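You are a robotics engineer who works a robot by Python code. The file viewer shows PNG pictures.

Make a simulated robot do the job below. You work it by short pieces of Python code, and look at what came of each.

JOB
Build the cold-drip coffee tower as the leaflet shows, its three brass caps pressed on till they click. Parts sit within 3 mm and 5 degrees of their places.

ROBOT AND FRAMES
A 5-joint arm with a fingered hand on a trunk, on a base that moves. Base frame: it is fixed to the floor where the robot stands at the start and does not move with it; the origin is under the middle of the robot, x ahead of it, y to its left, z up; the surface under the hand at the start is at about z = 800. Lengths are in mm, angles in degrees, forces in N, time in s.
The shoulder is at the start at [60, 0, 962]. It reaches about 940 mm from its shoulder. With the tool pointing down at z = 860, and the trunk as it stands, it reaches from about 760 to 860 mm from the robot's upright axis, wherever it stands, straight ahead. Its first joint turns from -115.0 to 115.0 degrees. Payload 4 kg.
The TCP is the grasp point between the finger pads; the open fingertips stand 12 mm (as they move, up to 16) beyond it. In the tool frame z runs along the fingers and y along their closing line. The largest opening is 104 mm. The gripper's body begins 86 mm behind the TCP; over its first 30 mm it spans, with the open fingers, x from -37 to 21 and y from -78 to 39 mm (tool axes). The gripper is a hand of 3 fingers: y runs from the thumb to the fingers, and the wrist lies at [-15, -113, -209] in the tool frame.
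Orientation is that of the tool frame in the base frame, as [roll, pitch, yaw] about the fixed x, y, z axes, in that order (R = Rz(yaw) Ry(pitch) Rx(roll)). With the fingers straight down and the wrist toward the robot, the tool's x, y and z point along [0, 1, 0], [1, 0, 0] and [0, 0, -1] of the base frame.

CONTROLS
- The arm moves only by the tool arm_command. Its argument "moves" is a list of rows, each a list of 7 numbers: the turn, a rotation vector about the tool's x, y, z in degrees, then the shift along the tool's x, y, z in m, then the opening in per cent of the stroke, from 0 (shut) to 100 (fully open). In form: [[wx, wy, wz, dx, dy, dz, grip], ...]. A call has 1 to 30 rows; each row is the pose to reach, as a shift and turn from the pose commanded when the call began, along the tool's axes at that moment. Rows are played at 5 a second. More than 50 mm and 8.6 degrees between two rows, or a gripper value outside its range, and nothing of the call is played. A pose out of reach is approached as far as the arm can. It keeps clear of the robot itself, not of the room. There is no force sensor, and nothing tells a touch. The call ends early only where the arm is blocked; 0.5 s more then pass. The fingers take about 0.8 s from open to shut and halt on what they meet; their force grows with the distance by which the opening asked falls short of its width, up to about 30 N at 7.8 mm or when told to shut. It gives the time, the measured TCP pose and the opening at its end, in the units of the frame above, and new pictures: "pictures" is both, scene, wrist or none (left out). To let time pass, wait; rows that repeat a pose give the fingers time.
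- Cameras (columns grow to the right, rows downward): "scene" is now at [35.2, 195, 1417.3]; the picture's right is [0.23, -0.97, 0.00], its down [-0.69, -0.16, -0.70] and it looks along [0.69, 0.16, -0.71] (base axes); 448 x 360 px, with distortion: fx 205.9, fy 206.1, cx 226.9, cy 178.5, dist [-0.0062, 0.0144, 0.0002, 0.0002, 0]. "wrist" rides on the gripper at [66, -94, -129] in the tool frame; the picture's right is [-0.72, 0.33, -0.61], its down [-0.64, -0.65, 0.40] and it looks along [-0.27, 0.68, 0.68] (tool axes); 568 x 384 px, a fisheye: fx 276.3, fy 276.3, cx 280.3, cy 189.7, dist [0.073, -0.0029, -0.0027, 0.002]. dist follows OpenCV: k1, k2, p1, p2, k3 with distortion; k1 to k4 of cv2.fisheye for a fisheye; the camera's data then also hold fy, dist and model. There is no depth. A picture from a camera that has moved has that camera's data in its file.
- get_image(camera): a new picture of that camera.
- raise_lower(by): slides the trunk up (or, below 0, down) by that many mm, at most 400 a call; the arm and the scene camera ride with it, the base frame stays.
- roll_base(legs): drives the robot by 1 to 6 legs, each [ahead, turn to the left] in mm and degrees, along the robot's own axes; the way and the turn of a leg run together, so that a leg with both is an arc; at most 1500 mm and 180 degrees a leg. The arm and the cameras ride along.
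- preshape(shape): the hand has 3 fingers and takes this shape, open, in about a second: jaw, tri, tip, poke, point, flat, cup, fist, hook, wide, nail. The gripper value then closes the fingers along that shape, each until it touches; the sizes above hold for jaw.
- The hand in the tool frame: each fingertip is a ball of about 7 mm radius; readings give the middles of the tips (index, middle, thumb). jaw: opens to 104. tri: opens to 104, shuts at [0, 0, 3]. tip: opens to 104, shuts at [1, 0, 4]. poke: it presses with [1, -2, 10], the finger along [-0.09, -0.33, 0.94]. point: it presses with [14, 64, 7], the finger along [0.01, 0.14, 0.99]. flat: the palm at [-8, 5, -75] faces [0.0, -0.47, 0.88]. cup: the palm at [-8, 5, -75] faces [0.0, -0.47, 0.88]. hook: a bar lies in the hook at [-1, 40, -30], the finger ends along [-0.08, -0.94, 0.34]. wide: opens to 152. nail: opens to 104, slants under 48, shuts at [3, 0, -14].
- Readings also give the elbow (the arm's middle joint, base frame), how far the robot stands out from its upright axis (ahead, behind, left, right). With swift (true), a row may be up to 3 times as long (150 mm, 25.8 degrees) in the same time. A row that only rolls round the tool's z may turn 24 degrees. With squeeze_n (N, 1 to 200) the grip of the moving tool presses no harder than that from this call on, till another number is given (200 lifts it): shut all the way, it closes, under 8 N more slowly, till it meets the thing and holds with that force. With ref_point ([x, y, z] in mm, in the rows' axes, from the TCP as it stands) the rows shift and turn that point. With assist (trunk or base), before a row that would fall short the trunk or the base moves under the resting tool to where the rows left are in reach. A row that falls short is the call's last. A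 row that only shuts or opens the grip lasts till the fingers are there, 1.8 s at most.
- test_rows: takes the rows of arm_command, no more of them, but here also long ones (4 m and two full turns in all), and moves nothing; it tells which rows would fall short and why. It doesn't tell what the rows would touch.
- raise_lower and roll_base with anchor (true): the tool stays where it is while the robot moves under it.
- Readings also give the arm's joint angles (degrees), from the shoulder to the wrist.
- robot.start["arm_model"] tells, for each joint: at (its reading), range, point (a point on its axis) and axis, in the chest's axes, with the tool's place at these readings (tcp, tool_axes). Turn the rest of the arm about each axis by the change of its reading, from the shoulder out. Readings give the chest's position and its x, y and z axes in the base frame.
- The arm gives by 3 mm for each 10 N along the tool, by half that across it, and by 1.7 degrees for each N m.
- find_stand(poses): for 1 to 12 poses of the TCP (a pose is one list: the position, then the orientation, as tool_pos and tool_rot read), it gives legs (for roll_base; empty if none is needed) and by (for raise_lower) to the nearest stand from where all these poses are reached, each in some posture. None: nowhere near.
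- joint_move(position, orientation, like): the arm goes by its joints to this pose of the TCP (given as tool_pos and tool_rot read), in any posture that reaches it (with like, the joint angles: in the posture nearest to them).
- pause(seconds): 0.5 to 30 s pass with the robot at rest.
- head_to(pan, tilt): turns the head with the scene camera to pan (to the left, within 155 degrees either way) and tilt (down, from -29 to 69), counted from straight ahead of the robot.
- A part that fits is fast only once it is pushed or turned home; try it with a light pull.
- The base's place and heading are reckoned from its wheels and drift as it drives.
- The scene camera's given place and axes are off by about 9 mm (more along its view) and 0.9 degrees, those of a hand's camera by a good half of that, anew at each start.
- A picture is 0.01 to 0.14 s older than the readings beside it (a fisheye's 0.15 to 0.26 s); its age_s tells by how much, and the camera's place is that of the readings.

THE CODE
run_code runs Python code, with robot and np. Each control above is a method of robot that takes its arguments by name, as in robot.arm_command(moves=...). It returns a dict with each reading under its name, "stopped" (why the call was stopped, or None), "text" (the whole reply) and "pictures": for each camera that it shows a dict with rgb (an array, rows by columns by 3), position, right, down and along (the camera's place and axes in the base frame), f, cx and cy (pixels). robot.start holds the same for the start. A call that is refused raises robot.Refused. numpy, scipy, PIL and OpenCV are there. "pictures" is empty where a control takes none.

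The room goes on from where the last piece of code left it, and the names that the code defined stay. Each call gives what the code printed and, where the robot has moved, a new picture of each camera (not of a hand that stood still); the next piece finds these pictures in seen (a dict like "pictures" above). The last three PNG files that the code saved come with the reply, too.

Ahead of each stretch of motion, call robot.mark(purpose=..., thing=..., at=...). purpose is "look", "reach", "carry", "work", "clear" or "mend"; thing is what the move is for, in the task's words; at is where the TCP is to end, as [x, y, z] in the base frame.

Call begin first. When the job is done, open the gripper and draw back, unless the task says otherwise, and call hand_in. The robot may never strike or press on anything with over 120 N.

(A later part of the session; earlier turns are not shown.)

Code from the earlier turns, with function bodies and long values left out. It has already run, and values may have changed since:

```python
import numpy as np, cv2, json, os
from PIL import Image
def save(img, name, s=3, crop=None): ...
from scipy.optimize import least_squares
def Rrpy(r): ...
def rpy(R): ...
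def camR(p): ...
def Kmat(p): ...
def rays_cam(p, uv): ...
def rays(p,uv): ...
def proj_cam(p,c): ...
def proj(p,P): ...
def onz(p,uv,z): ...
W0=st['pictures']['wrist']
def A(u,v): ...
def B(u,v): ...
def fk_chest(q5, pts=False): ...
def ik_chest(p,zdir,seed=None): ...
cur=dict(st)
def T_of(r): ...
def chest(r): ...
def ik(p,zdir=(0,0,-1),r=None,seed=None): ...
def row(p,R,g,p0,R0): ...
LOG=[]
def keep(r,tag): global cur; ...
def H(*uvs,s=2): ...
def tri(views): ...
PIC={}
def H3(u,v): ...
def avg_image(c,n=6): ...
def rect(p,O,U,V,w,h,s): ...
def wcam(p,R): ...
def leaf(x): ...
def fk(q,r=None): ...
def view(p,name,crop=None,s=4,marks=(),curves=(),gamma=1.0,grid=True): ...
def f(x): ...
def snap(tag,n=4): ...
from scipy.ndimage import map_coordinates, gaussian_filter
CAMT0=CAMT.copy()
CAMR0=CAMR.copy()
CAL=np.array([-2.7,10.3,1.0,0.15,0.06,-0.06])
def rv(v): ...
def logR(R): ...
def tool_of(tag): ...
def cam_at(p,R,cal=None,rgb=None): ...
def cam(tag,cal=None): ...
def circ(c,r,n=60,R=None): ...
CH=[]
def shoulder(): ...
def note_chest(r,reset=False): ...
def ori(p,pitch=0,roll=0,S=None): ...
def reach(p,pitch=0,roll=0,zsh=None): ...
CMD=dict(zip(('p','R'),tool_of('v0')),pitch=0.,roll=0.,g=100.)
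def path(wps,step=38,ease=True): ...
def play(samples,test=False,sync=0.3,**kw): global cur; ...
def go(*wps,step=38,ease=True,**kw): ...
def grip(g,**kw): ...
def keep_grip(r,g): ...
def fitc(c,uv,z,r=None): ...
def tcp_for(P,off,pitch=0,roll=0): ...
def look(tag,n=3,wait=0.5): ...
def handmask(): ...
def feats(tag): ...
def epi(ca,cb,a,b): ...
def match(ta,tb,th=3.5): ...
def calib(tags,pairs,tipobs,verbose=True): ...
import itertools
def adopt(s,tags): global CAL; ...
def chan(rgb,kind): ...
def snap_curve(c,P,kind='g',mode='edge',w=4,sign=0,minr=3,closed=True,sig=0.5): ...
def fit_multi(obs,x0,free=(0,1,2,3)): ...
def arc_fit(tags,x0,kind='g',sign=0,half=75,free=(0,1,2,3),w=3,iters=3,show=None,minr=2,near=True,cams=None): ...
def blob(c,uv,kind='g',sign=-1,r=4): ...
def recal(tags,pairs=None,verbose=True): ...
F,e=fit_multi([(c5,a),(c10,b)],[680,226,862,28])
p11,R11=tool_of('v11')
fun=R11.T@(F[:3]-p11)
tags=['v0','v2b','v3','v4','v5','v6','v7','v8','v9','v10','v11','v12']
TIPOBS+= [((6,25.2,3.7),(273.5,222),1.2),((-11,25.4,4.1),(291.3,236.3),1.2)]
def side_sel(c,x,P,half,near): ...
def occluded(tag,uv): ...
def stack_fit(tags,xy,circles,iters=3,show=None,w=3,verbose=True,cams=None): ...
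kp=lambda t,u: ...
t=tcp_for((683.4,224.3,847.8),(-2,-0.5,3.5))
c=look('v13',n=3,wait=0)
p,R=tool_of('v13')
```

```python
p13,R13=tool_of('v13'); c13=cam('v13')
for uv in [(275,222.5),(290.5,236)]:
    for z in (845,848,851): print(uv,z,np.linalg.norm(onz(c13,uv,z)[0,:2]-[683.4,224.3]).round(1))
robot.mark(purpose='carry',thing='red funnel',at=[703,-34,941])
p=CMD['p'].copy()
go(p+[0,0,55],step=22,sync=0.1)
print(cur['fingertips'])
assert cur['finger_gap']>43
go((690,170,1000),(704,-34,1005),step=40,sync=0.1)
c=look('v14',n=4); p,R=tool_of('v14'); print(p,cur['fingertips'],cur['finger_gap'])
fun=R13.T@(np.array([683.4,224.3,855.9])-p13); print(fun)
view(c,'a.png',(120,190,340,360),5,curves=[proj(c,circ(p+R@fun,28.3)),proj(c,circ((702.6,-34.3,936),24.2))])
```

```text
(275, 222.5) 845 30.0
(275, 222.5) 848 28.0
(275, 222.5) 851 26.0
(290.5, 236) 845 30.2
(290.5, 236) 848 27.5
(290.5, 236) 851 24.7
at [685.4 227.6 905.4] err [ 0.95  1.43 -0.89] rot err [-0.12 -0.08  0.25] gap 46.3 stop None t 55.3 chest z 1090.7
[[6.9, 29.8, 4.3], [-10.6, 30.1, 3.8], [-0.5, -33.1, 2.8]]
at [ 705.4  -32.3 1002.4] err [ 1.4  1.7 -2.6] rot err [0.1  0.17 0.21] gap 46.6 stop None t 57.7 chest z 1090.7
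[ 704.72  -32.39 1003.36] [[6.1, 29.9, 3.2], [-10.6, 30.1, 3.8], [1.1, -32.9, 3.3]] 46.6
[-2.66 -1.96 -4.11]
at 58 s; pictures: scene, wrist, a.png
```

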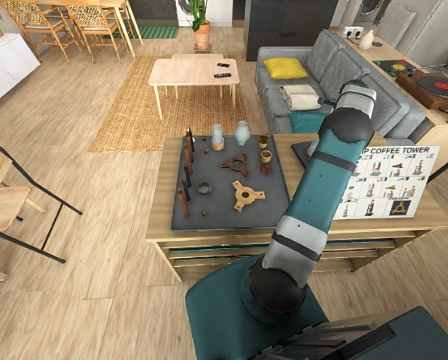

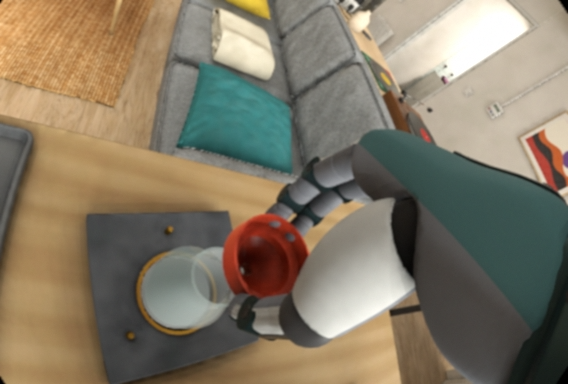

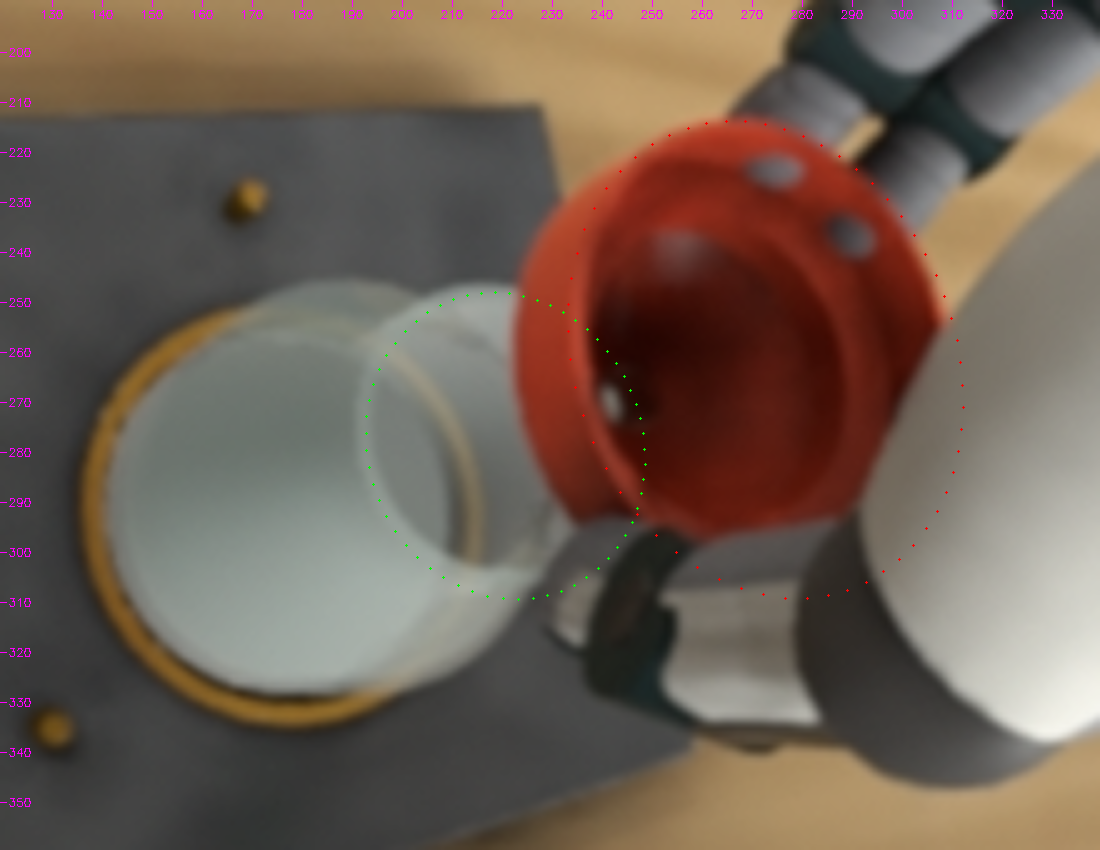

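```python
xy,cs=stack_fit(['v9','v14'],(702.8,-33.8),[dict(z=936,r=24.2,near=False,half=130,kind='g',sign=0,keep=lambda t,u:(u[:,1]<262)&(u[:,0]>200)&((u[:,0]<221)|(t=='v9'))|((u[:,0]>236)&(t=='v9')),fr=False,minr=1),dict(z=826.5,r=40.4,near=True,half=80,kind='c',sign=1,fz=False)],show='a.png')
zr=cs[0]['z']; t=tcp_for((xy[0],xy[1],zr+0.3),fun+[0,0,12.6]); print(t)
go(t+[0,0,30],t,step=20,sync=0.1)
c=look('v15',n=3); p,R=tool_of('v15'); print(p,cur['fingertips'],cur['finger_gap'])
view(c,'b.png',(120,190,340,360),5,curves=[proj(c,circ(p+R@fun,28.3)),proj(c,circ((xy[0],xy[1],zr),24.2))])
```

```text
xy [703.51 -34.08] [(936.1, 24.2), (826.5, 41.4)] rms 0.56 [(0, 'v9', 28), (0, 'v14', 7), (1, 'v9', 32), (1, 'v14', 32)]
[706.55 -32.79 944.85]
at [706.1 -32.4 943.3] err [-0.45  0.39 -1.55] rot err [-0.09  0.05 -0.07] gap 46.5 stop None t 59.8 chest z 1090.7
[705.58 -32.92 943.82] [[6.1, 29.9, 3.2], [-10.6, 30.1, 3.8], [0.0, -33.3, 3.0]] 46.5
at 60 s; pictures: scene, wrist, a.png, b.png
```

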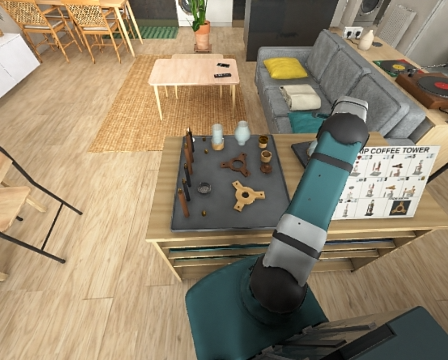

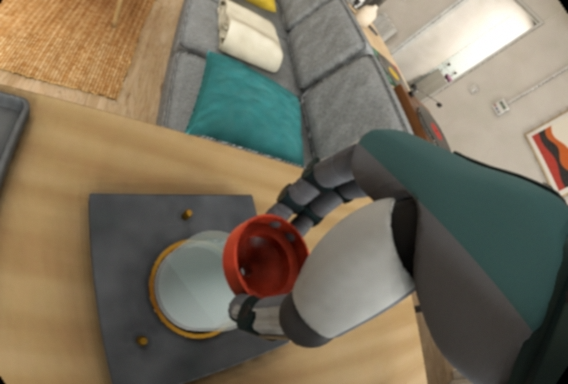

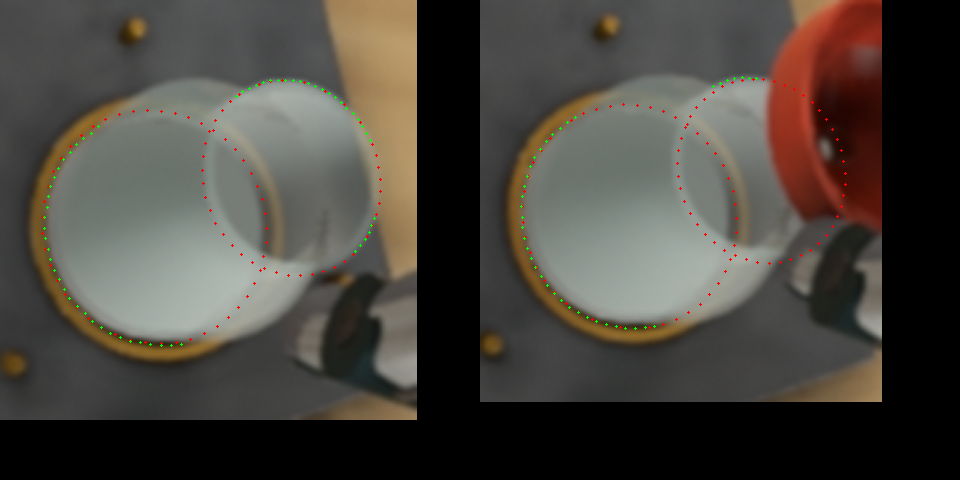

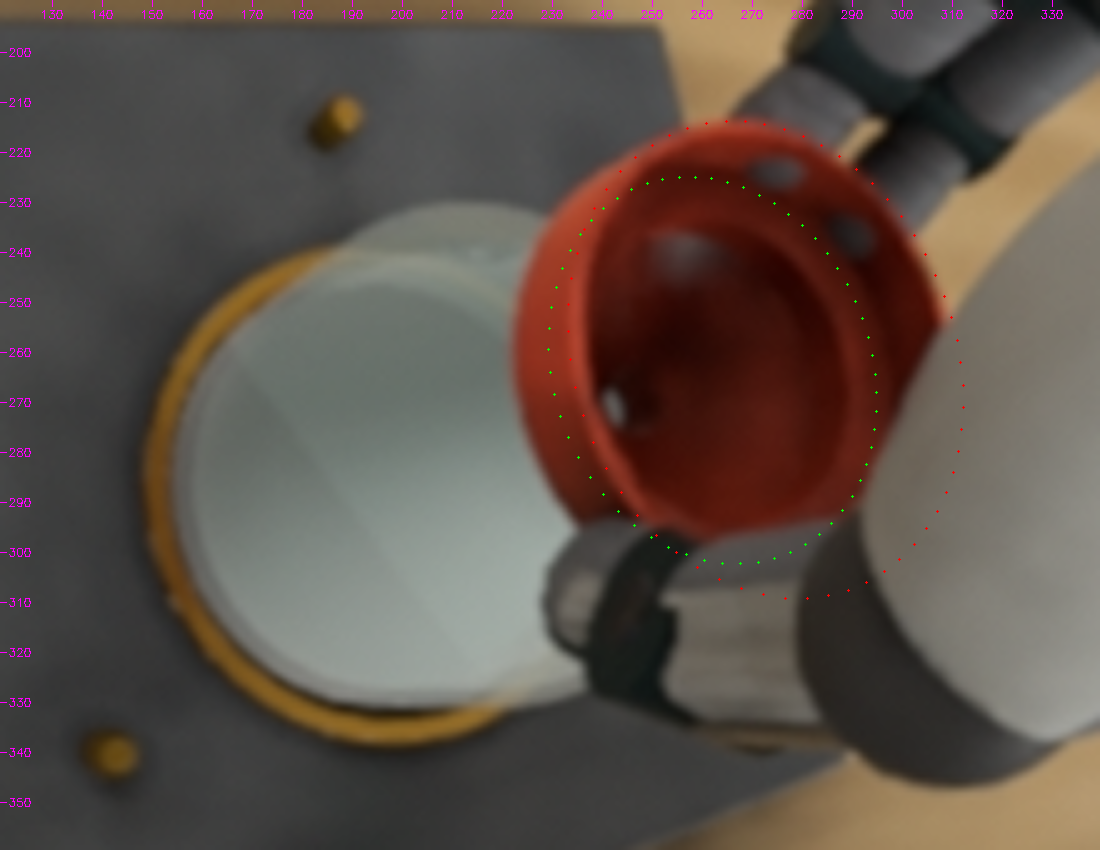

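```python
p=CMD['p'].copy()
go(p+[0,0,-2],ease=False,sync=0)
robot.mark(purpose='clear',thing='red funnel',at=(p+[0,0,70]).tolist())
grip(72,squeeze_n=200)
go(p+[0,0,80],step=32,sync=0.1)
c=look('v16',n=4)
tags=['v0','v2b','v3','v4','v5','v6','v7','v8','v9','v10','v11','v12','v14','v15','v16']
_calib=calib
def calib(tags,pairs,tipobs,verbose=True):
    M={k:match(*k) for k in pairs}; M={k:v for k,v in M.items() if v is not None}
    base={t:tool_of(t) for t in tags}; RC={k:(rays_cam(W0,a),rays_cam(W0,b)) for k,(a,b) in M.items()}
    def f(x):
        cal=x[:6]; out=[cal[:3]/6,cal[3:]/0.5,[(cal[2]-1.6)/0.5]]; C={}; Rc=CAMR0@rv(cal[3:])
        for i,t in enumerate(tags):
            d=x[6+6*i:12+6*i]; R=rv(d[3:])@base[t][1]; C[t]=(base[t][0]+d[:3]+R@(CAMT0+cal[:3]),R@Rc); out+= [d[:3]/0.6,d[3:]/0.08]
        for (ta,tb),(a,b) in RC.items():
            da=a@C[ta][1].T; db=b@C[tb][1].T; t=C[tb][0]-C[ta][0]; t=t/np.linalg.norm(t); n=np.cross(t,da); m=np.cross(t,db)
            e=np.sum(n*db,1)/np.sqrt(np.sum(n*n,1)+np.sum(m*m,1)+1e-9)*276/0.35; out.append(e/np.sqrt(1+e*e/4))
        ct=cam_at(np.zeros(3),np.eye(3),cal)
        for P,uv,sg in tipobs: out.append((proj(ct,P)[0]-uv)/sg)
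        return np.concatenate(out)
    s=least_squares(f,np.r_[CAL,np.zeros(6*len(tags))],max_nfev=25)
    sd=np.sqrt(np.diag(np.linalg.inv(s.jac.T@s.jac)))
    if verbose: print('cal',s.x[:6],'sd',sd[:6],'max pose corr',np.abs(s.x[6:].reshape(-1,6)).max(0))
    return s
s=recal(tags)
stack_fit(['v16'],(703.5,-34),[dict(z=947,r=28.4,near=False,half=100,kind='r',sign=1,fr=False),dict(z=934,r=28.1,near=True,half=70,kind='r',sign=1,fz=False,fr=False)],show='a.png')
for t in ('v6','v7','v8','v9','v14','v15','v16'):
    c=cam(t); u,ok=snap_curve(c,circ((703,-34,828.3),44.2),'y','ridge',w=4,minr=30); print(t,fit_multi([(c,u[ok&~occluded(t,u)])],[703,-34,828.3,44.2],(0,1,3)))
```

```text
at [706.1 -34.5 943.2] err [-0.4  -1.75  0.5 ] rot err [-0.09  0.05 -0.07] gap 46.6 stop None t 60.8 chest z 1090.7
gap 76.3 tips [[6.4, 44.1, 4.9], [-10.9, 45.9, 4.0], [0.5, -45.9, 3.3]] pos [705.9, -34.5, 943.2] [-180.0, 0.1, 59.2] None
at [ 705.2  -32.  1026. ] err [-1.3   0.75  1.3 ] rot err [-0.05 -0.09 -0.07] gap 76.4 stop None t 63.4 chest z 1090.7
cal [-3.92 13.34  1.45 -0.13 -0.33  0.41] sd [0.5  0.7  0.48 0.1  0.09 0.1 ] max pose corr [0.86 0.99 0.6  0.08 0.13 0.12]
xy [704.09 -35.65] [(945.3, 28.4), (934.0, 28.1)] rms 0.27 [(0, 'v16', 33), (1, 'v16', 28)]
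v6 (array([703.56, -35.11, 828.3 ,  43.91]), np.float64(0.05831694885437921))
v7 (array([703.67, -35.33, 828.3 ,  44.23]), np.float64(0.14695738570800337))
v8 (array([703.8 , -35.52, 828.3 ,  44.36]), np.float64(0.15593740503915193))
v9 (array([703.8 , -35.38, 828.3 ,  44.15]), np.float64(0.16708357950605793))
v14 (array([703.56, -35.31, 828.3 ,  44.13]), np.float64(0.18117636364865358))
v15 (array([703.23, -35.95, 828.3 ,  44.  ]), np.float64(0.16749421132359293))
v16 (array([703.85, -35.47, 828.3 ,  44.11]), np.float64(0.17771681022598068))
at 64 s; pictures: scene, wrist, a.png
```

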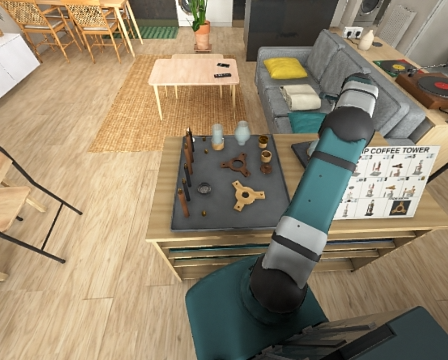

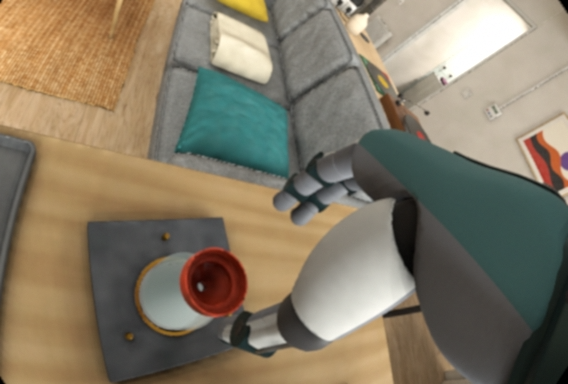

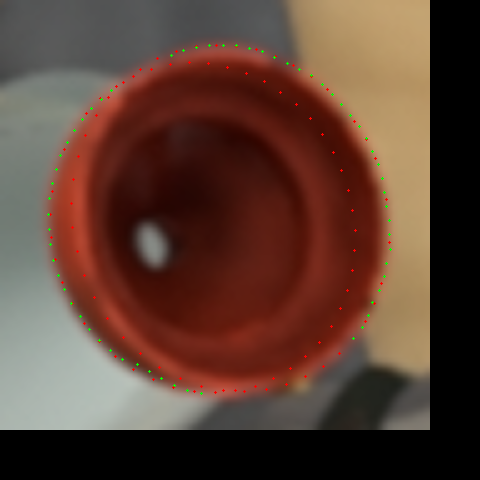

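```python
TC=np.array([703.7,-35.4]); ZF=807.4
def plate_corners(tag,guess):
    c=cam(tag); return onz(c,guess,824.5)
c6=cam('v6'); PC=onz(c6,[(66.5,226),(200,218),(229.3,339.8),(90,380)],824.5); print(PC,PC.mean(0),[np.degrees(np.arctan2(*(PC[i]-PC[(i+1)%4])[1::-1])).round(2) for i in range(4)])
print(tri([(cam(t),u) for t,u in [('v6',(200,218)),('v9',(229.3,207.7)),('v15',(251.8,194.7)),('v14',(227.7,210.3))]]))
vt=['v6','v7','v8','v9','v14','v15','v16']
for a in (15.5,135.5):
    g=TC+71*np.array([np.cos(np.radians(a)),np.sin(np.radians(a))])
    obs=[]
    for t in vt:
        c=cam(t); u=blob(c,proj(c,np.r_[g,833])[0],'y',1,r=8); obs.append((c,u))
    P=tri(obs); print(a,P,np.linalg.norm(P[:2]-TC),np.degrees(np.arctan2(*(P[:2]-TC)[::-1])),[ (proj(c,P)[0]-u).round(1).tolist() for c,u in obs])
    for z in (830,833): 
        Q=np.mean([onz(c,u,z)[0] for c,u in obs],0); print('  ',z,Q,np.linalg.norm(Q[:2]-TC),np.degrees(np.arctan2(*(Q[:2]-TC)[::-1])))
c=cam('v8')
Image.fromarray(np.hstack([view(c,None,(176,189,206,219),14),view(c,None,(128,329,158,359),14),view(cam('v5'),None,(318,334,348,364),14)])).save('a.png')
for g,vs in [((593,592),['v0','v3','v4','v2b']),((669,592),['v0','v3','v4','v2b'])]:
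    stack_fit(vs,g,[dict(z=973,r=10,near=False,half=100,kind='r',sign=1,keep=lambda t,u:np.ones(len(u),bool)),dict(z=ZF,r=10,near=True,half=70,kind='r',sign=1,fz=False,fr=False,minr=1)],w=6,show='b.png' if g[0]<600 else 'c.png')
```

```text
[[ 776.22   71.3   824.5 ]
 [ 814.65 -102.17  824.5 ]
 [ 645.76 -138.93  824.5 ]
 [ 607.7    34.37  824.5 ]] [711.09 -33.86 824.5 ] [np.float64(102.49), np.float64(12.28), np.float64(-77.61), np.float64(-167.64)]
[ 815.02 -103.09  822.75]
15.5 [771.02 -20.28 837.22] 68.99719264011478 12.661831667590695 [[-0.0, -0.1], [0.2, 0.1], [-0.0, 0.3], [-0.0, 0.3], [0.2, 0.1], [-0.4, -0.9], [0.1, 0.2]]
   830 [773.81 -22.39 830.  ] 71.31078796439331 10.510925562956123
   833 [772.65 -21.51 833.  ] 70.33710318050514 11.38789073195388
135.5 [656.96  16.76 839.91] 70.03577147598125 131.8594396317265 [[-0.1, -0.1], [0.3, 0.2], [0.2, 0.2], [0.3, 0.3], [0.2, -0.2], [-0.7, -0.4], [-0.1, 0.0]]
   830 [656.5   15.23 830.  ] 69.21956065217496 132.9869568941875
   833 [656.64  15.7  833.  ] 69.4636566625559 132.64298716403857
xy [596.15 592.58] [(974.8, 9.1), (807.4, 10.0)] rms 0.6 [(0, 'v0', 40), (0, 'v2b', 9), (1, 'v0', 28), (1, 'v3', 28), (1, 'v4', 28), (1, 'v2b', 28)]
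xy [671.62 593.42] [(973.1, 9.9), (807.4, 10.0)] rms 0.83 [(0, 'v0', 40), (0, 'v4', 15), (0, 'v2b', 14), (1, 'v0', 28), (1, 'v3', 18), (1, 'v4', 20), (1, 'v2b', 28)]
at 64 s; pictures: a.png, b.png, c.png
```

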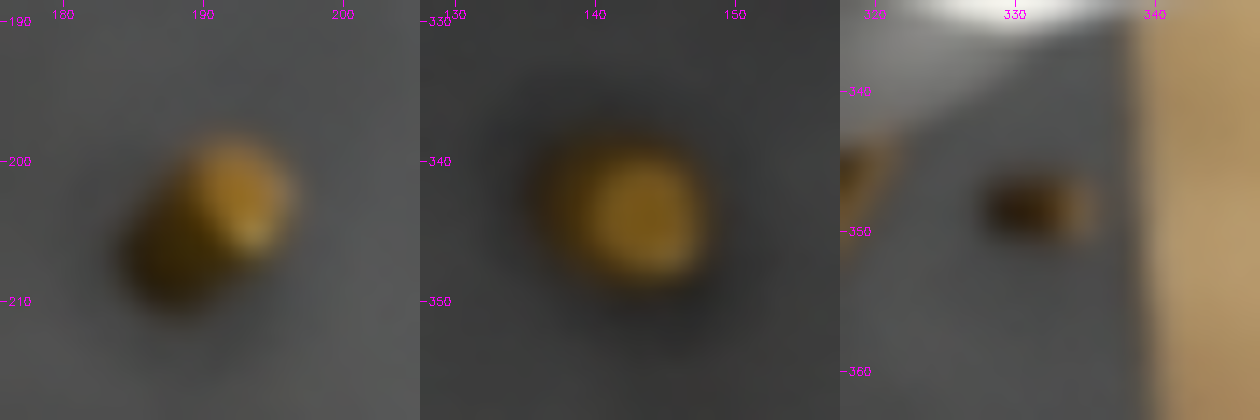

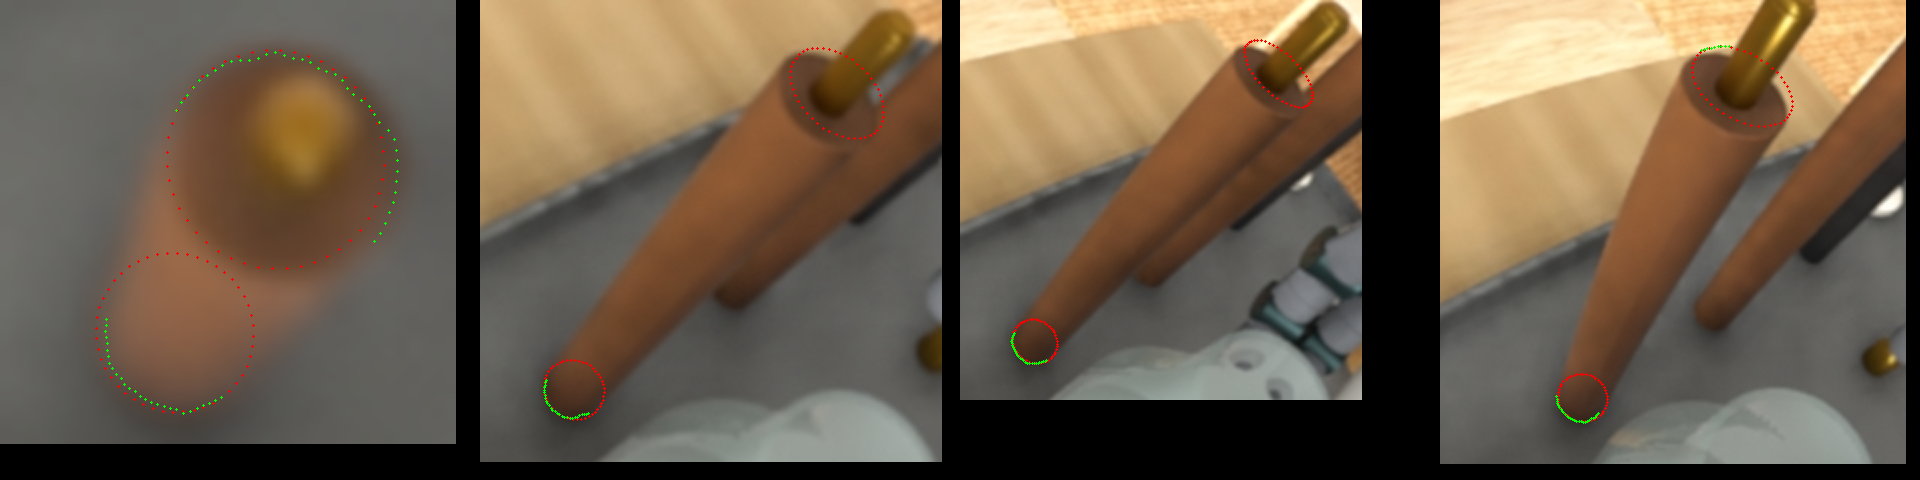

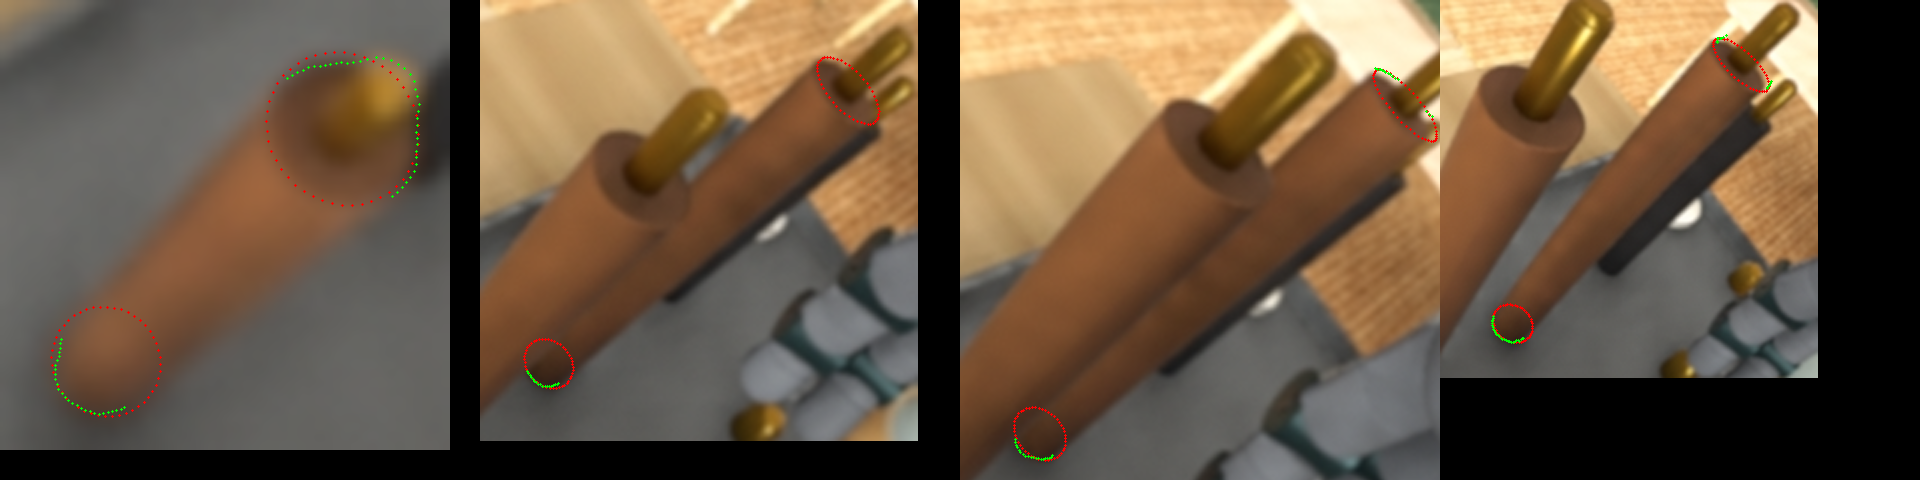

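```python
TH=12.35; ZP=823.0
def pins(TC_=None,TH_=None):
    TC_=TC if TC_ is None else TC_; TH_=TH if TH_ is None else TH_
    return [TC_+70*np.array([np.cos(np.radians(TH_+a)),np.sin(np.radians(TH_+a))]) for a in (0,120,240)]
def trunk(by):
    z0=np.mean([x[0][2] for x in CH[-4:]]); r=keep(robot.raise_lower(by=by),'trunk'); note_chest(r)
    CMD['p']=CMD['p']+[0,0,by]; e=np.array(r['tool_pos'])-CMD['p']; print('trunk',r['tool_pos'],e,r['chest position'],r['stopped'])
    CMD['p'][2]+=0.5*e[2]; return r
def snap_col(c,uv,n,w=3,minr=2,sig=0.5):
    I=[gaussian_filter(c['rgb'][...,k].astype(float),sig) for k in range(3)]; ss=np.arange(-w,w+.01,0.1); out=[];ok=[]
    for u,m in zip(uv,n):
        q=u+ss[:,None]*m; v=np.array([map_coordinates(i,[q[:,1],q[:,0]],order=3,mode='nearest',prefilter=False) for i in I])
        l=np.log(v+8); d=np.gradient(l,ss,axis=1); mean=d.mean(0); g=100*np.sqrt(0.35*mean**2+((d-mean)**2).sum(0)*2)
        k=np.argmax(g); out.append(q[k]); ok.append(0<k<len(ss)-1 and g[k]>minr and 1<u[0]<566 and 1<u[1]<382)
    return np.array(out),np.array(ok)
def cyl_outline(c,Bm,Tp,R,trange=(0.02,0.98),ns=24,top=True,bot=True):
    a=(Tp-Bm)/np.linalg.norm(Tp-Bm); v=c['position']-Bm; v=v-(v@a)*a; D=np.linalg.norm(v); e1=v/D; e2=np.cross(a,e1); al=np.arccos(min(0.999,R/D)); parts=[]
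    for sg in (1,-1):
        o=R*(np.cos(al)*e1+sg*np.sin(al)*e2); parts.append(np.array([Bm+t*(Tp-Bm)+o for t in np.linspace(*trange,ns)]))
    if bot: th=np.linspace(-al,al,20)*0.92; parts.append(Bm+R*(np.cos(th)[:,None]*e1+np.sin(th)[:,None]*e2))
    if top: th=np.r_[np.linspace(al,al+0.8,6)]; parts+= [Tp+R*(np.cos(th)[:,None]*e1+sg*np.sin(th)[:,None]*e2) for sg in (1,-1)]
    return parts
def cyl_fit(tags,model,x0,prior=None,iters=4,w=4,show=None,trange=(0.02,0.98),top=True,bot=True,excl=None,zoom=None):
    "model(x,tag)->(bottom,top,R); fits the outline in the pictures"
    x=np.array(x0,float); cams={t:cam(t) for t in tags}
    def curves(x): return [(t,proj(cams[t],P)) for t in tags for P in cyl_outline(cams[t],*model(x,t),trange=trange,top=top,bot=bot)]
    for it in range(iters):
        obs=[]
        for t,uv in curves(x):
            tt=np.gradient(uv,axis=0); n=np.c_[tt[:,1],-tt[:,0]]; n/=np.linalg.norm(n,axis=1,keepdims=True)
            u,ok=snap_col(cams[t],uv,n,w if it==0 else 2); ok&=~occluded(t,u)
            if excl: ok&=~excl(t,u)
            obs.append((u,n,ok))
        def f(x):
            r=np.concatenate([np.sum((uv-u)*n,1)[ok] for (t,uv),(u,n,ok) in zip(curves(x),obs)])/0.4
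            r=r/np.sqrt(1+r*r/2)
            return np.r_[r,(x-x0)/prior] if prior is not None else r
        s=least_squares(f,x); x=s.x
    print('fit',x,'rms',np.sqrt(np.mean(s.fun**2)).round(2),[int(o[2].sum()) for o in obs])
    if show:
        ims=[]
        for t in tags:
            al=np.vstack([uv for tt,uv in curves(x) if tt==t]); pts=np.vstack([o[0][o[2]] for (tt,_),o in zip(curves(x),obs) if tt==t])
            m=(al.min(0)+al.max(0))/2; h=max(20,np.ptp(al,axis=0).max()*0.5+16); sc=zoom or max(2,int(350/h))
            a=view(cams[t],None,(m[0]-h,m[1]-h,m[0]+h,m[1]+h),sc,curves=[al,pts]); b=np.zeros((720,720,3),np.uint8); b[:min(720,a.shape[0]),:min(720,a.shape[1])]=a[:720,:720]; ims.append(b)
        Image.fromarray(np.hstack(ims)).save(show)
    return x
stand=lambda x,t:(np.r_[x[:2],ZF],np.r_[x[:2],x[2]],x[3])
P4=cyl_fit(['v0','v2b','v3'],stand,[596,592.5,972,10],prior=np.array([10,10,10,2]),show='a.png')
P5=cyl_fit(['v0','v2b'],stand,[671.6,593.4,972,10],prior=np.array([10,10,10,2]))
t=tcp_for((P4[0],P4[1],946),(-2.3,-1,3.5))
robot.mark(purpose='reach',thing='first brown post',at=t.tolist())
trunk(100)
go((660,300,1100),dict(p=t+[0,0,75],g=50),step=44,sync=0.15)
c=look('v17',n=3)
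P4=cyl_fit(['v17'],stand,P4,prior=np.array([10,10,1,0.3]),show='b.png')
```

```text
fit [596.22 592.65 972.11  10.01] rms 0.84 [24, 24, 20, 6, 6, 13, 24, 20, 6, 6, 23, 24, 20, 3, 6]
fit [671.43 593.53 971.53   9.8 ] rms 0.85 [24, 24, 20, 6, 6, 23, 24, 20, 5, 6]
trunk [707.1, -32.1, 1123.4] [ 0.73  0.58 -1.43] [5.1, 315.6, 1191.7] None
at [ 594.3  597.2 1025.9] err [-1.88  2.04  1.4 ] rot err [ 0.   -0.    0.15] gap 52.5 stop None t 69.5 chest z 1191.7
fit [594.76 592.24 972.1    9.4 ] rms 0.61 [24, 24, 20, 5, 6]
at 70 s; pictures: scene, wrist, b.png
```

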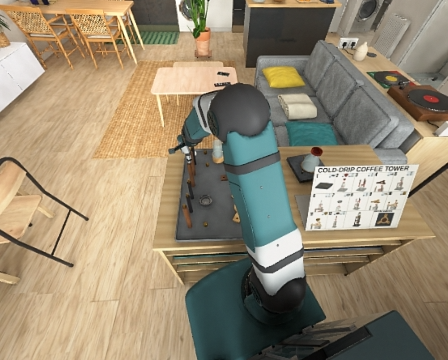

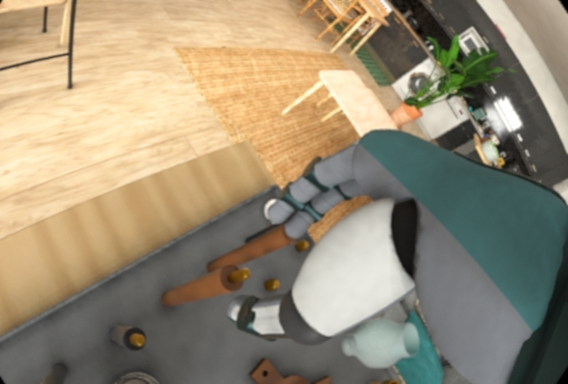

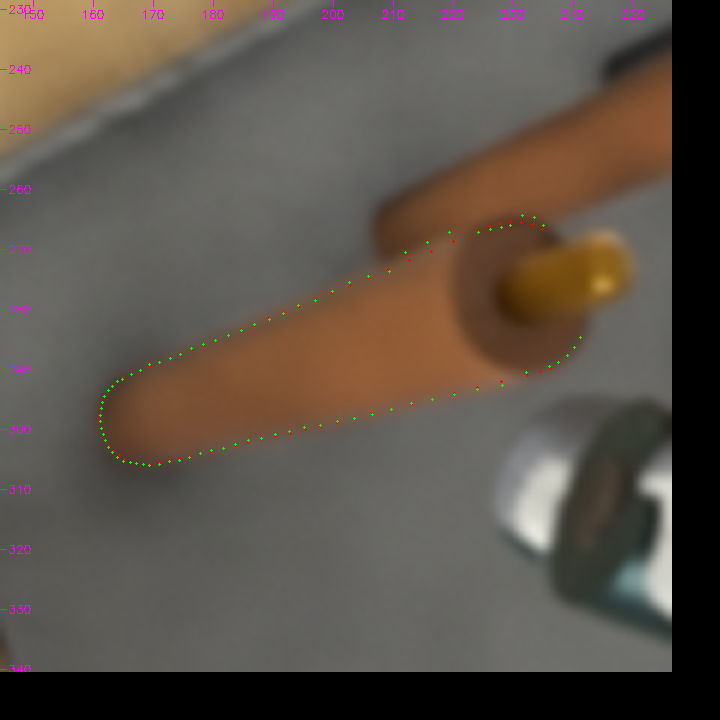

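```python
t=tcp_for((595.3,592.3,946),(-2.3,-1,3.5))
go(t,step=26,sync=0.2)
c=look('v18',n=3); p,R=tool_of('v18')
P4=cyl_fit(['v18'],stand,P4,prior=np.array([10,10,1,0.3]),show='b.png')
print('post in tool',R.T@(np.r_[P4[:2],946]-p))
```

```text
at [595.8 596.9 949.5] err [0.55 2.09 0.  ] rot err [ 0.   -0.    0.05] gap 52.5 stop None t 71.3 chest z 1191.7
fit [595.89 593.42 972.1    9.4 ] rms 0.42 [23, 18, 20, 0, 0]
post in tool [-3.11 -0.23  4.68]
at 72 s; pictures: scene, wrist, b.png
```

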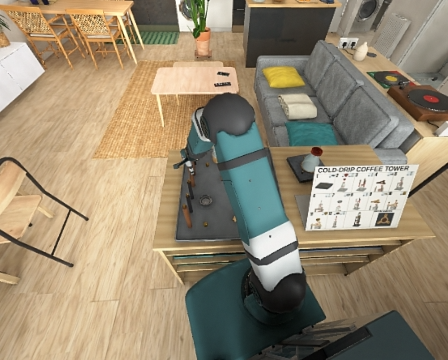

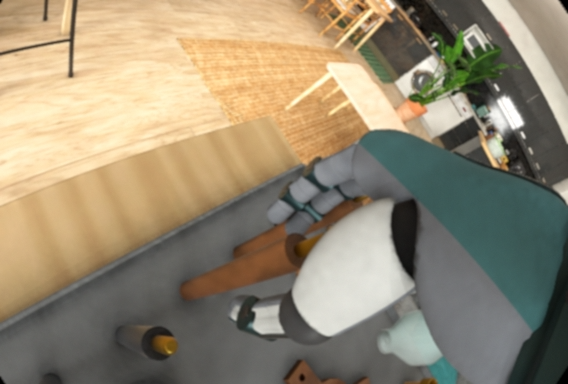

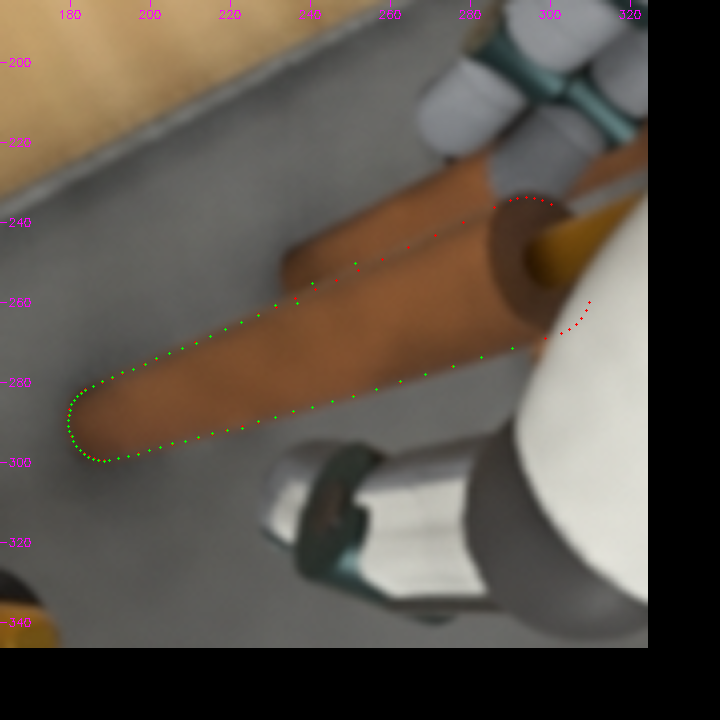

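```python
grip(0,squeeze_n=16)
c=look('v19',n=3,wait=0); p19,R19=tool_of('v19')
free=lambda x,t:(np.r_[x[:2],ZF],np.r_[x[2:4],972],9.4)
x=cyl_fit(['v19'],free,np.r_[P4[:2],P4[:2]],prior=np.array([10,10,1.5,1.5]),top=False,trange=(0.02,0.75),show='a.png')
print('bottom',R19.T@(np.r_[x[:2],ZF]-p19),'top',R19.T@(np.r_[x[2:4],972]-p19))
```

```text
gap 8.8 tips [[4.9, 4.4, 1.9], [-10.9, 8.5, 1.9], [1.6, -5.7, 0.2]] pos [595.7, 596.7, 949.8] [179.9, 0.0, 114.6] None
fit [596.59 593.13 596.03 593.94] rms 0.63 [2, 5, 20]
bottom [ -3.69  -0.16 143.28] top [ -2.66   0.15 -21.32]
at 74 s; pictures: scene, wrist, a.png
```

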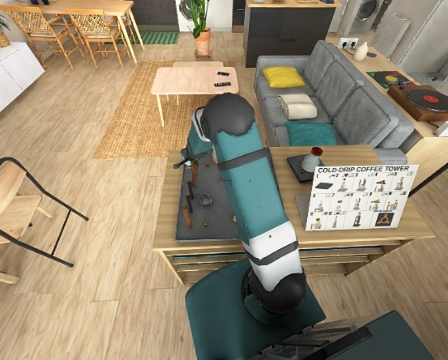

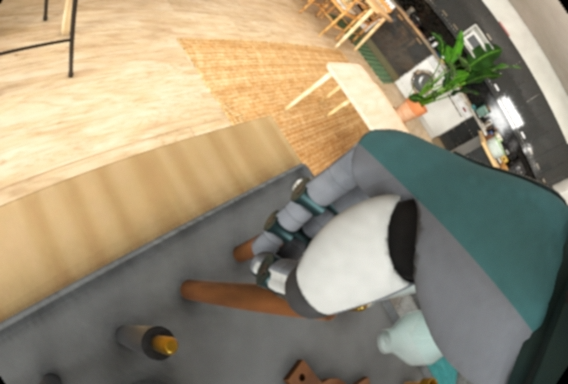

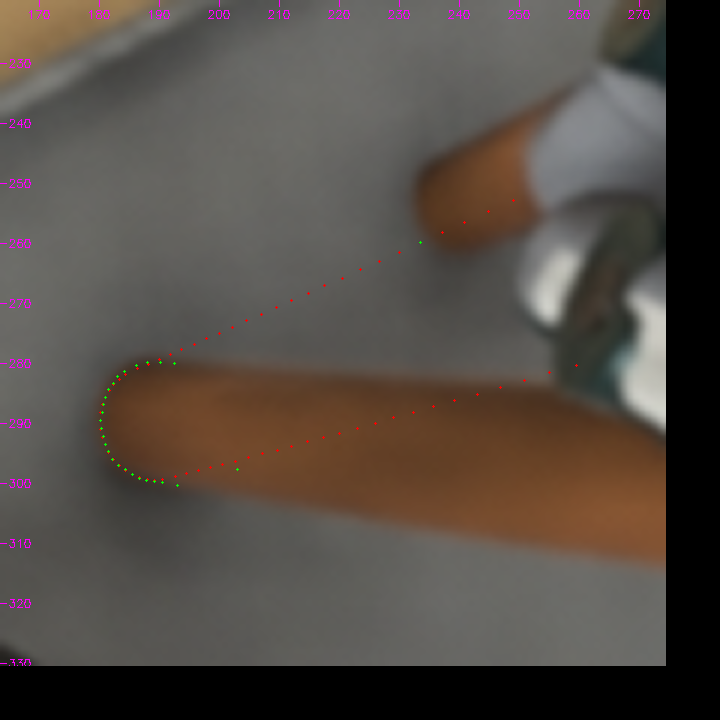

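```python
c=look('v20',n=3,wait=0); p,R=tool_of('v20'); print(cur['text'])
d=np.abs(PIC['v20']['wrist']['rgb'].astype(int)-PIC['v19']['wrist']['rgb']).sum(2); print(d.mean(),d.max())
view(c,'a.png',(165,160,425,350),5,gamma=0.7)
Image.fromarray(np.hstack([view(PIC[t]['scene'],None,(165,130,235,215),8,gamma=0.8) for t in ('v18','v20')])).save('b.png')
```

```text
time_s: 73.9
tool_pos: [595.7, 596.7, 949.8]
tool_rot: [179.9, 0.0, 114.6]
finger_gap: 8.8
shape: jaw
fingertips: [[4.9, 4.4, 1.9], [-10.9, 8.5, 1.9], [1.6, -5.7, 0.2]]
joint angles: [-5.7, 39.9, 0.0, 105.1, 0.0, -2.1, 0.0]
elbow: [285.2, 434.9, 1428.9]
joints allow a turn about the tool's z of: [0.0, 0.0]
trunk travel left (down, up): [-705.0, 285.0]
robot x, y, heading: [1.7, 315.1, 18.6]
stands out: [701.0, 286.0, 326.0, 326.0]
chest position: [5.0, 315.9, 1191.7]
chest axes: [[0.9461, 0.3238, -0.0001], [-0.3238, 0.9461, -0.0001], [0.0001, 0.0001, 1.0]]
head pan, tilt: [-20.1, 52.0]
13.497923085387324 32
at 74 s; pictures: a.png, b.png
```

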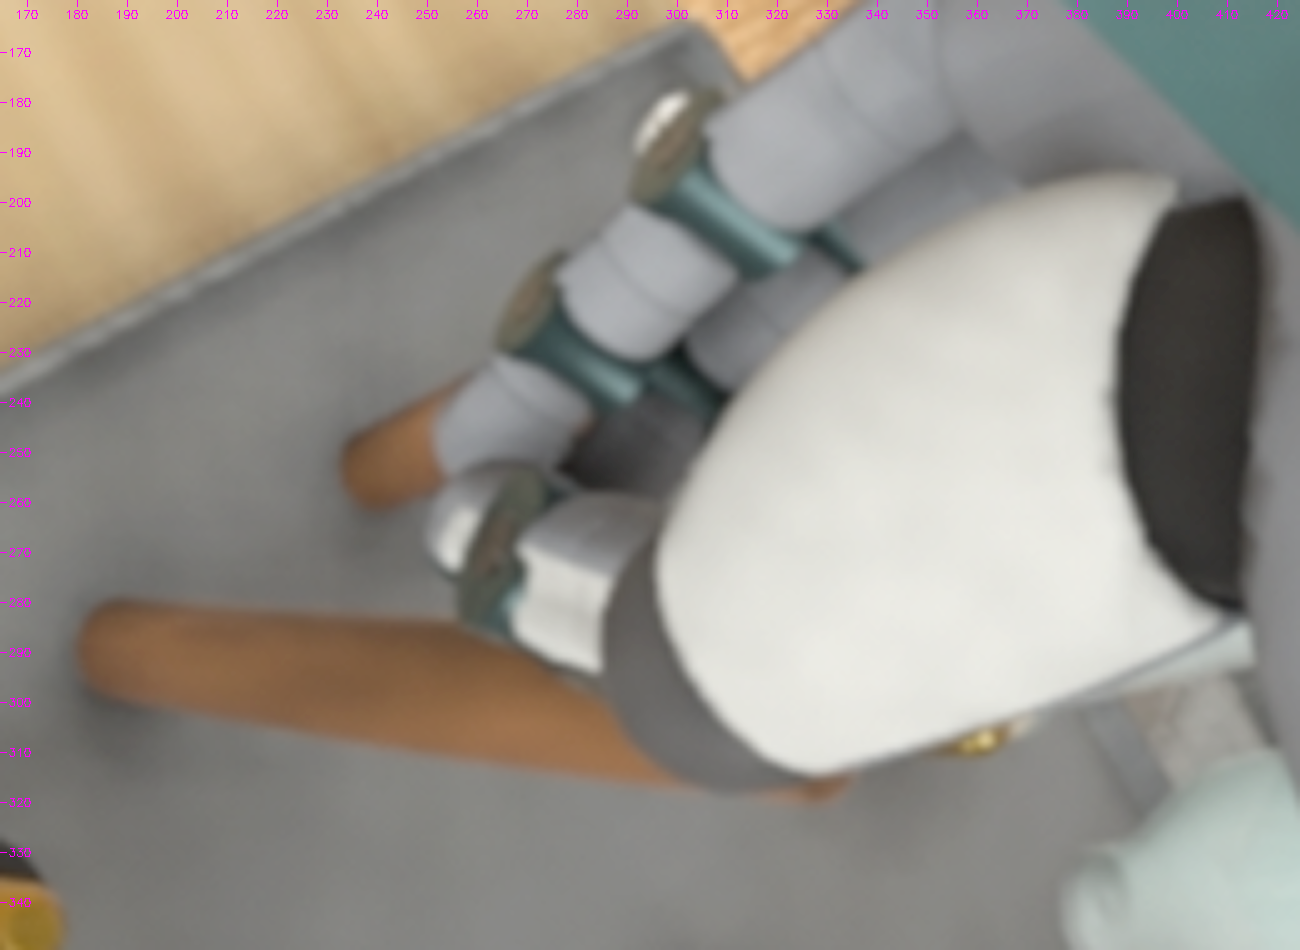

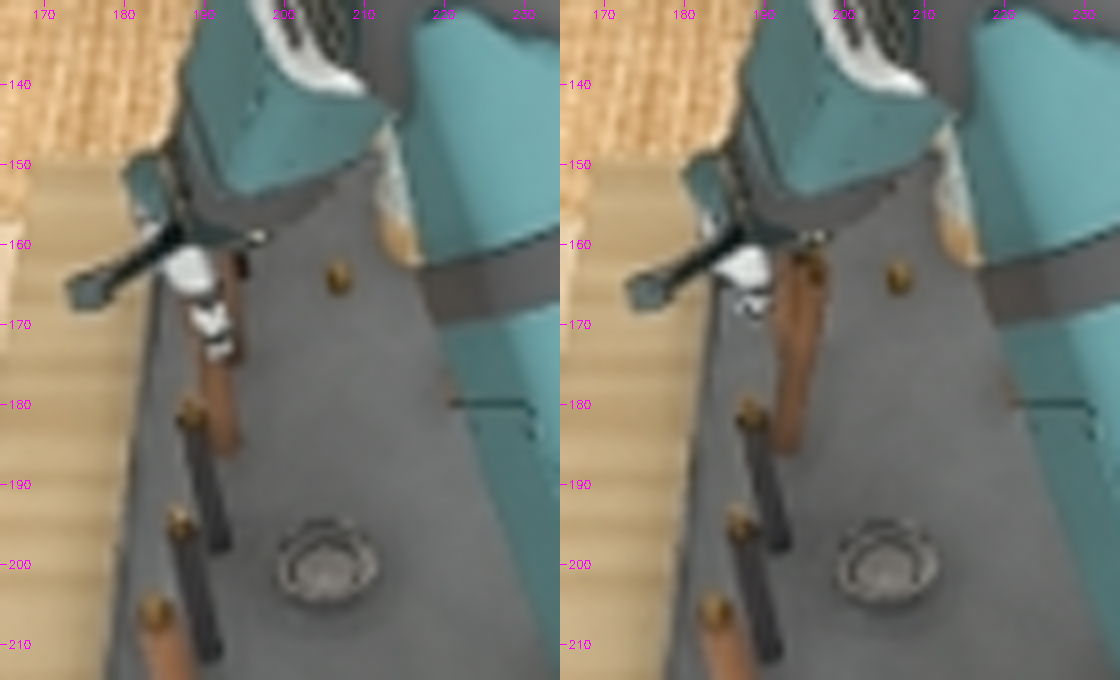

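```python
g=robot.get_image(camera='scene'); print({k:v for k,v in g.items() if k!='pictures'},g['pictures']['scene']['age_s'],PIC['v20']['wrist']['age_s'],PIC['v19']['wrist']['age_s'])
print([(t,r_['time_s']) for t,r_ in LOG[-4:]])
def tilted(x,t):
    a=np.r_[x[2:4],1.]; a/=np.linalg.norm(a); Bm=np.r_[x[:2],ZF+9.4*np.hypot(a[0],a[1])]; return Bm,Bm+165*a,9.4
for z in (965,970): print(z,onz(c,(322,303),z),R.T@(onz(c,(322,303),z)[0]-p))
top=onz(c,(322,303),968)[0]; x0=np.r_[596,593,(top[:2]-[596,593])/160]
x=cyl_fit(['v20'],tilted,x0,prior=np.array([3,3,.1,.1]),top=False,trange=(0.02,0.8),show='a.png',w=6)
Bm,Tp,_=tilted(x,0); a=(Tp-Bm)/165
print('tilt',np.degrees(np.arccos(a[2])),[ (R.T@(Bm+a*s-p)).round(1).tolist() for s in (0,140,165,187)])
S=PIC['v20']['scene']; S_=PIC['v18']['scene']
print(proj(S,[Bm,Tp,Tp+22*a]),proj(S_,[np.r_[P4[:2],ZF],np.r_[P4[:2],972]]))
print(proj(c,Tp+20*a))
```

```text
{'stopped': None, 'text': 'taken', 'taken': ''} 0.087 0.204 0.204
[('pause', 70.0), ('arm', 71.3), ('pause', 71.8), ('grip', 73.9)]
965 [[597.11 559.07 965.  ]] [-34.82 -13.4  -14.37]
970 [[592.63 561.75 970.  ]] [-30.52 -16.34 -19.38]
fit [595.88 594.17   0.03  -0.24] rms 0.38 [21, 14, 20]
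tilt 13.511602577352303 [[-2.4, -0.4, 141.1], [-33.6, -9.9, 4.9], [-39.1, -11.6, -19.4], [-44.0, -13.1, -40.8]]
[[196.95 183.92]
 [201.56 161.19]
 [202.27 157.69]] [[197.15 184.18]
 [192.87 161.8 ]]
[[366.32 303.31]]
at 74 s; pictures: a.png
```

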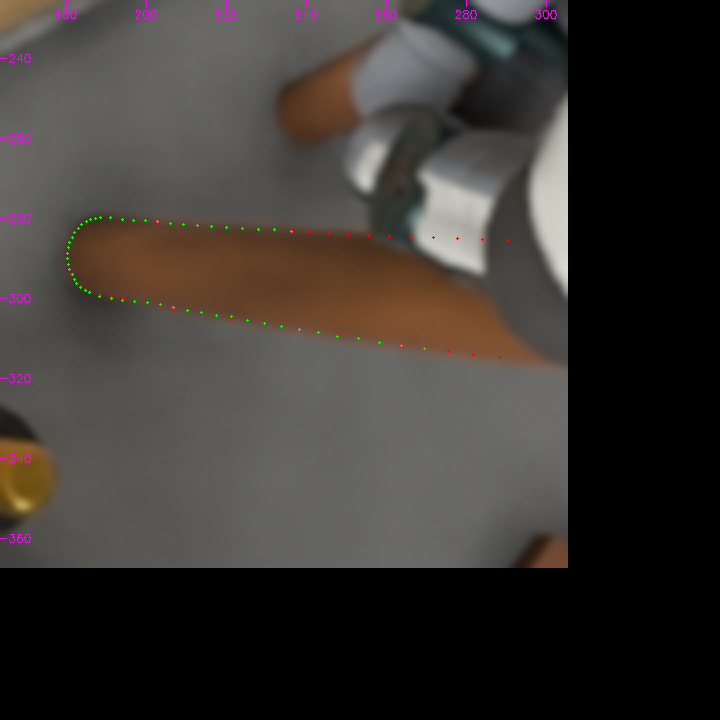

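```python
c=look('v21',n=3); p,R=tool_of('v21'); print(cur['fingertips'])
view(c,'a.png',(165,160,425,350),5,gamma=0.7)
Image.fromarray(np.hstack([view(PIC[t]['scene'],None,(165,130,235,215),8,gamma=0.8) for t in ('v20','v21')])).save('b.png')
```

```text
[[6.6, 3.3, 4.1], [-11.4, 2.4, 3.1], [-1.4, -4.3, 2.5]]
at 75 s; pictures: scene, wrist, a.png, b.png
```

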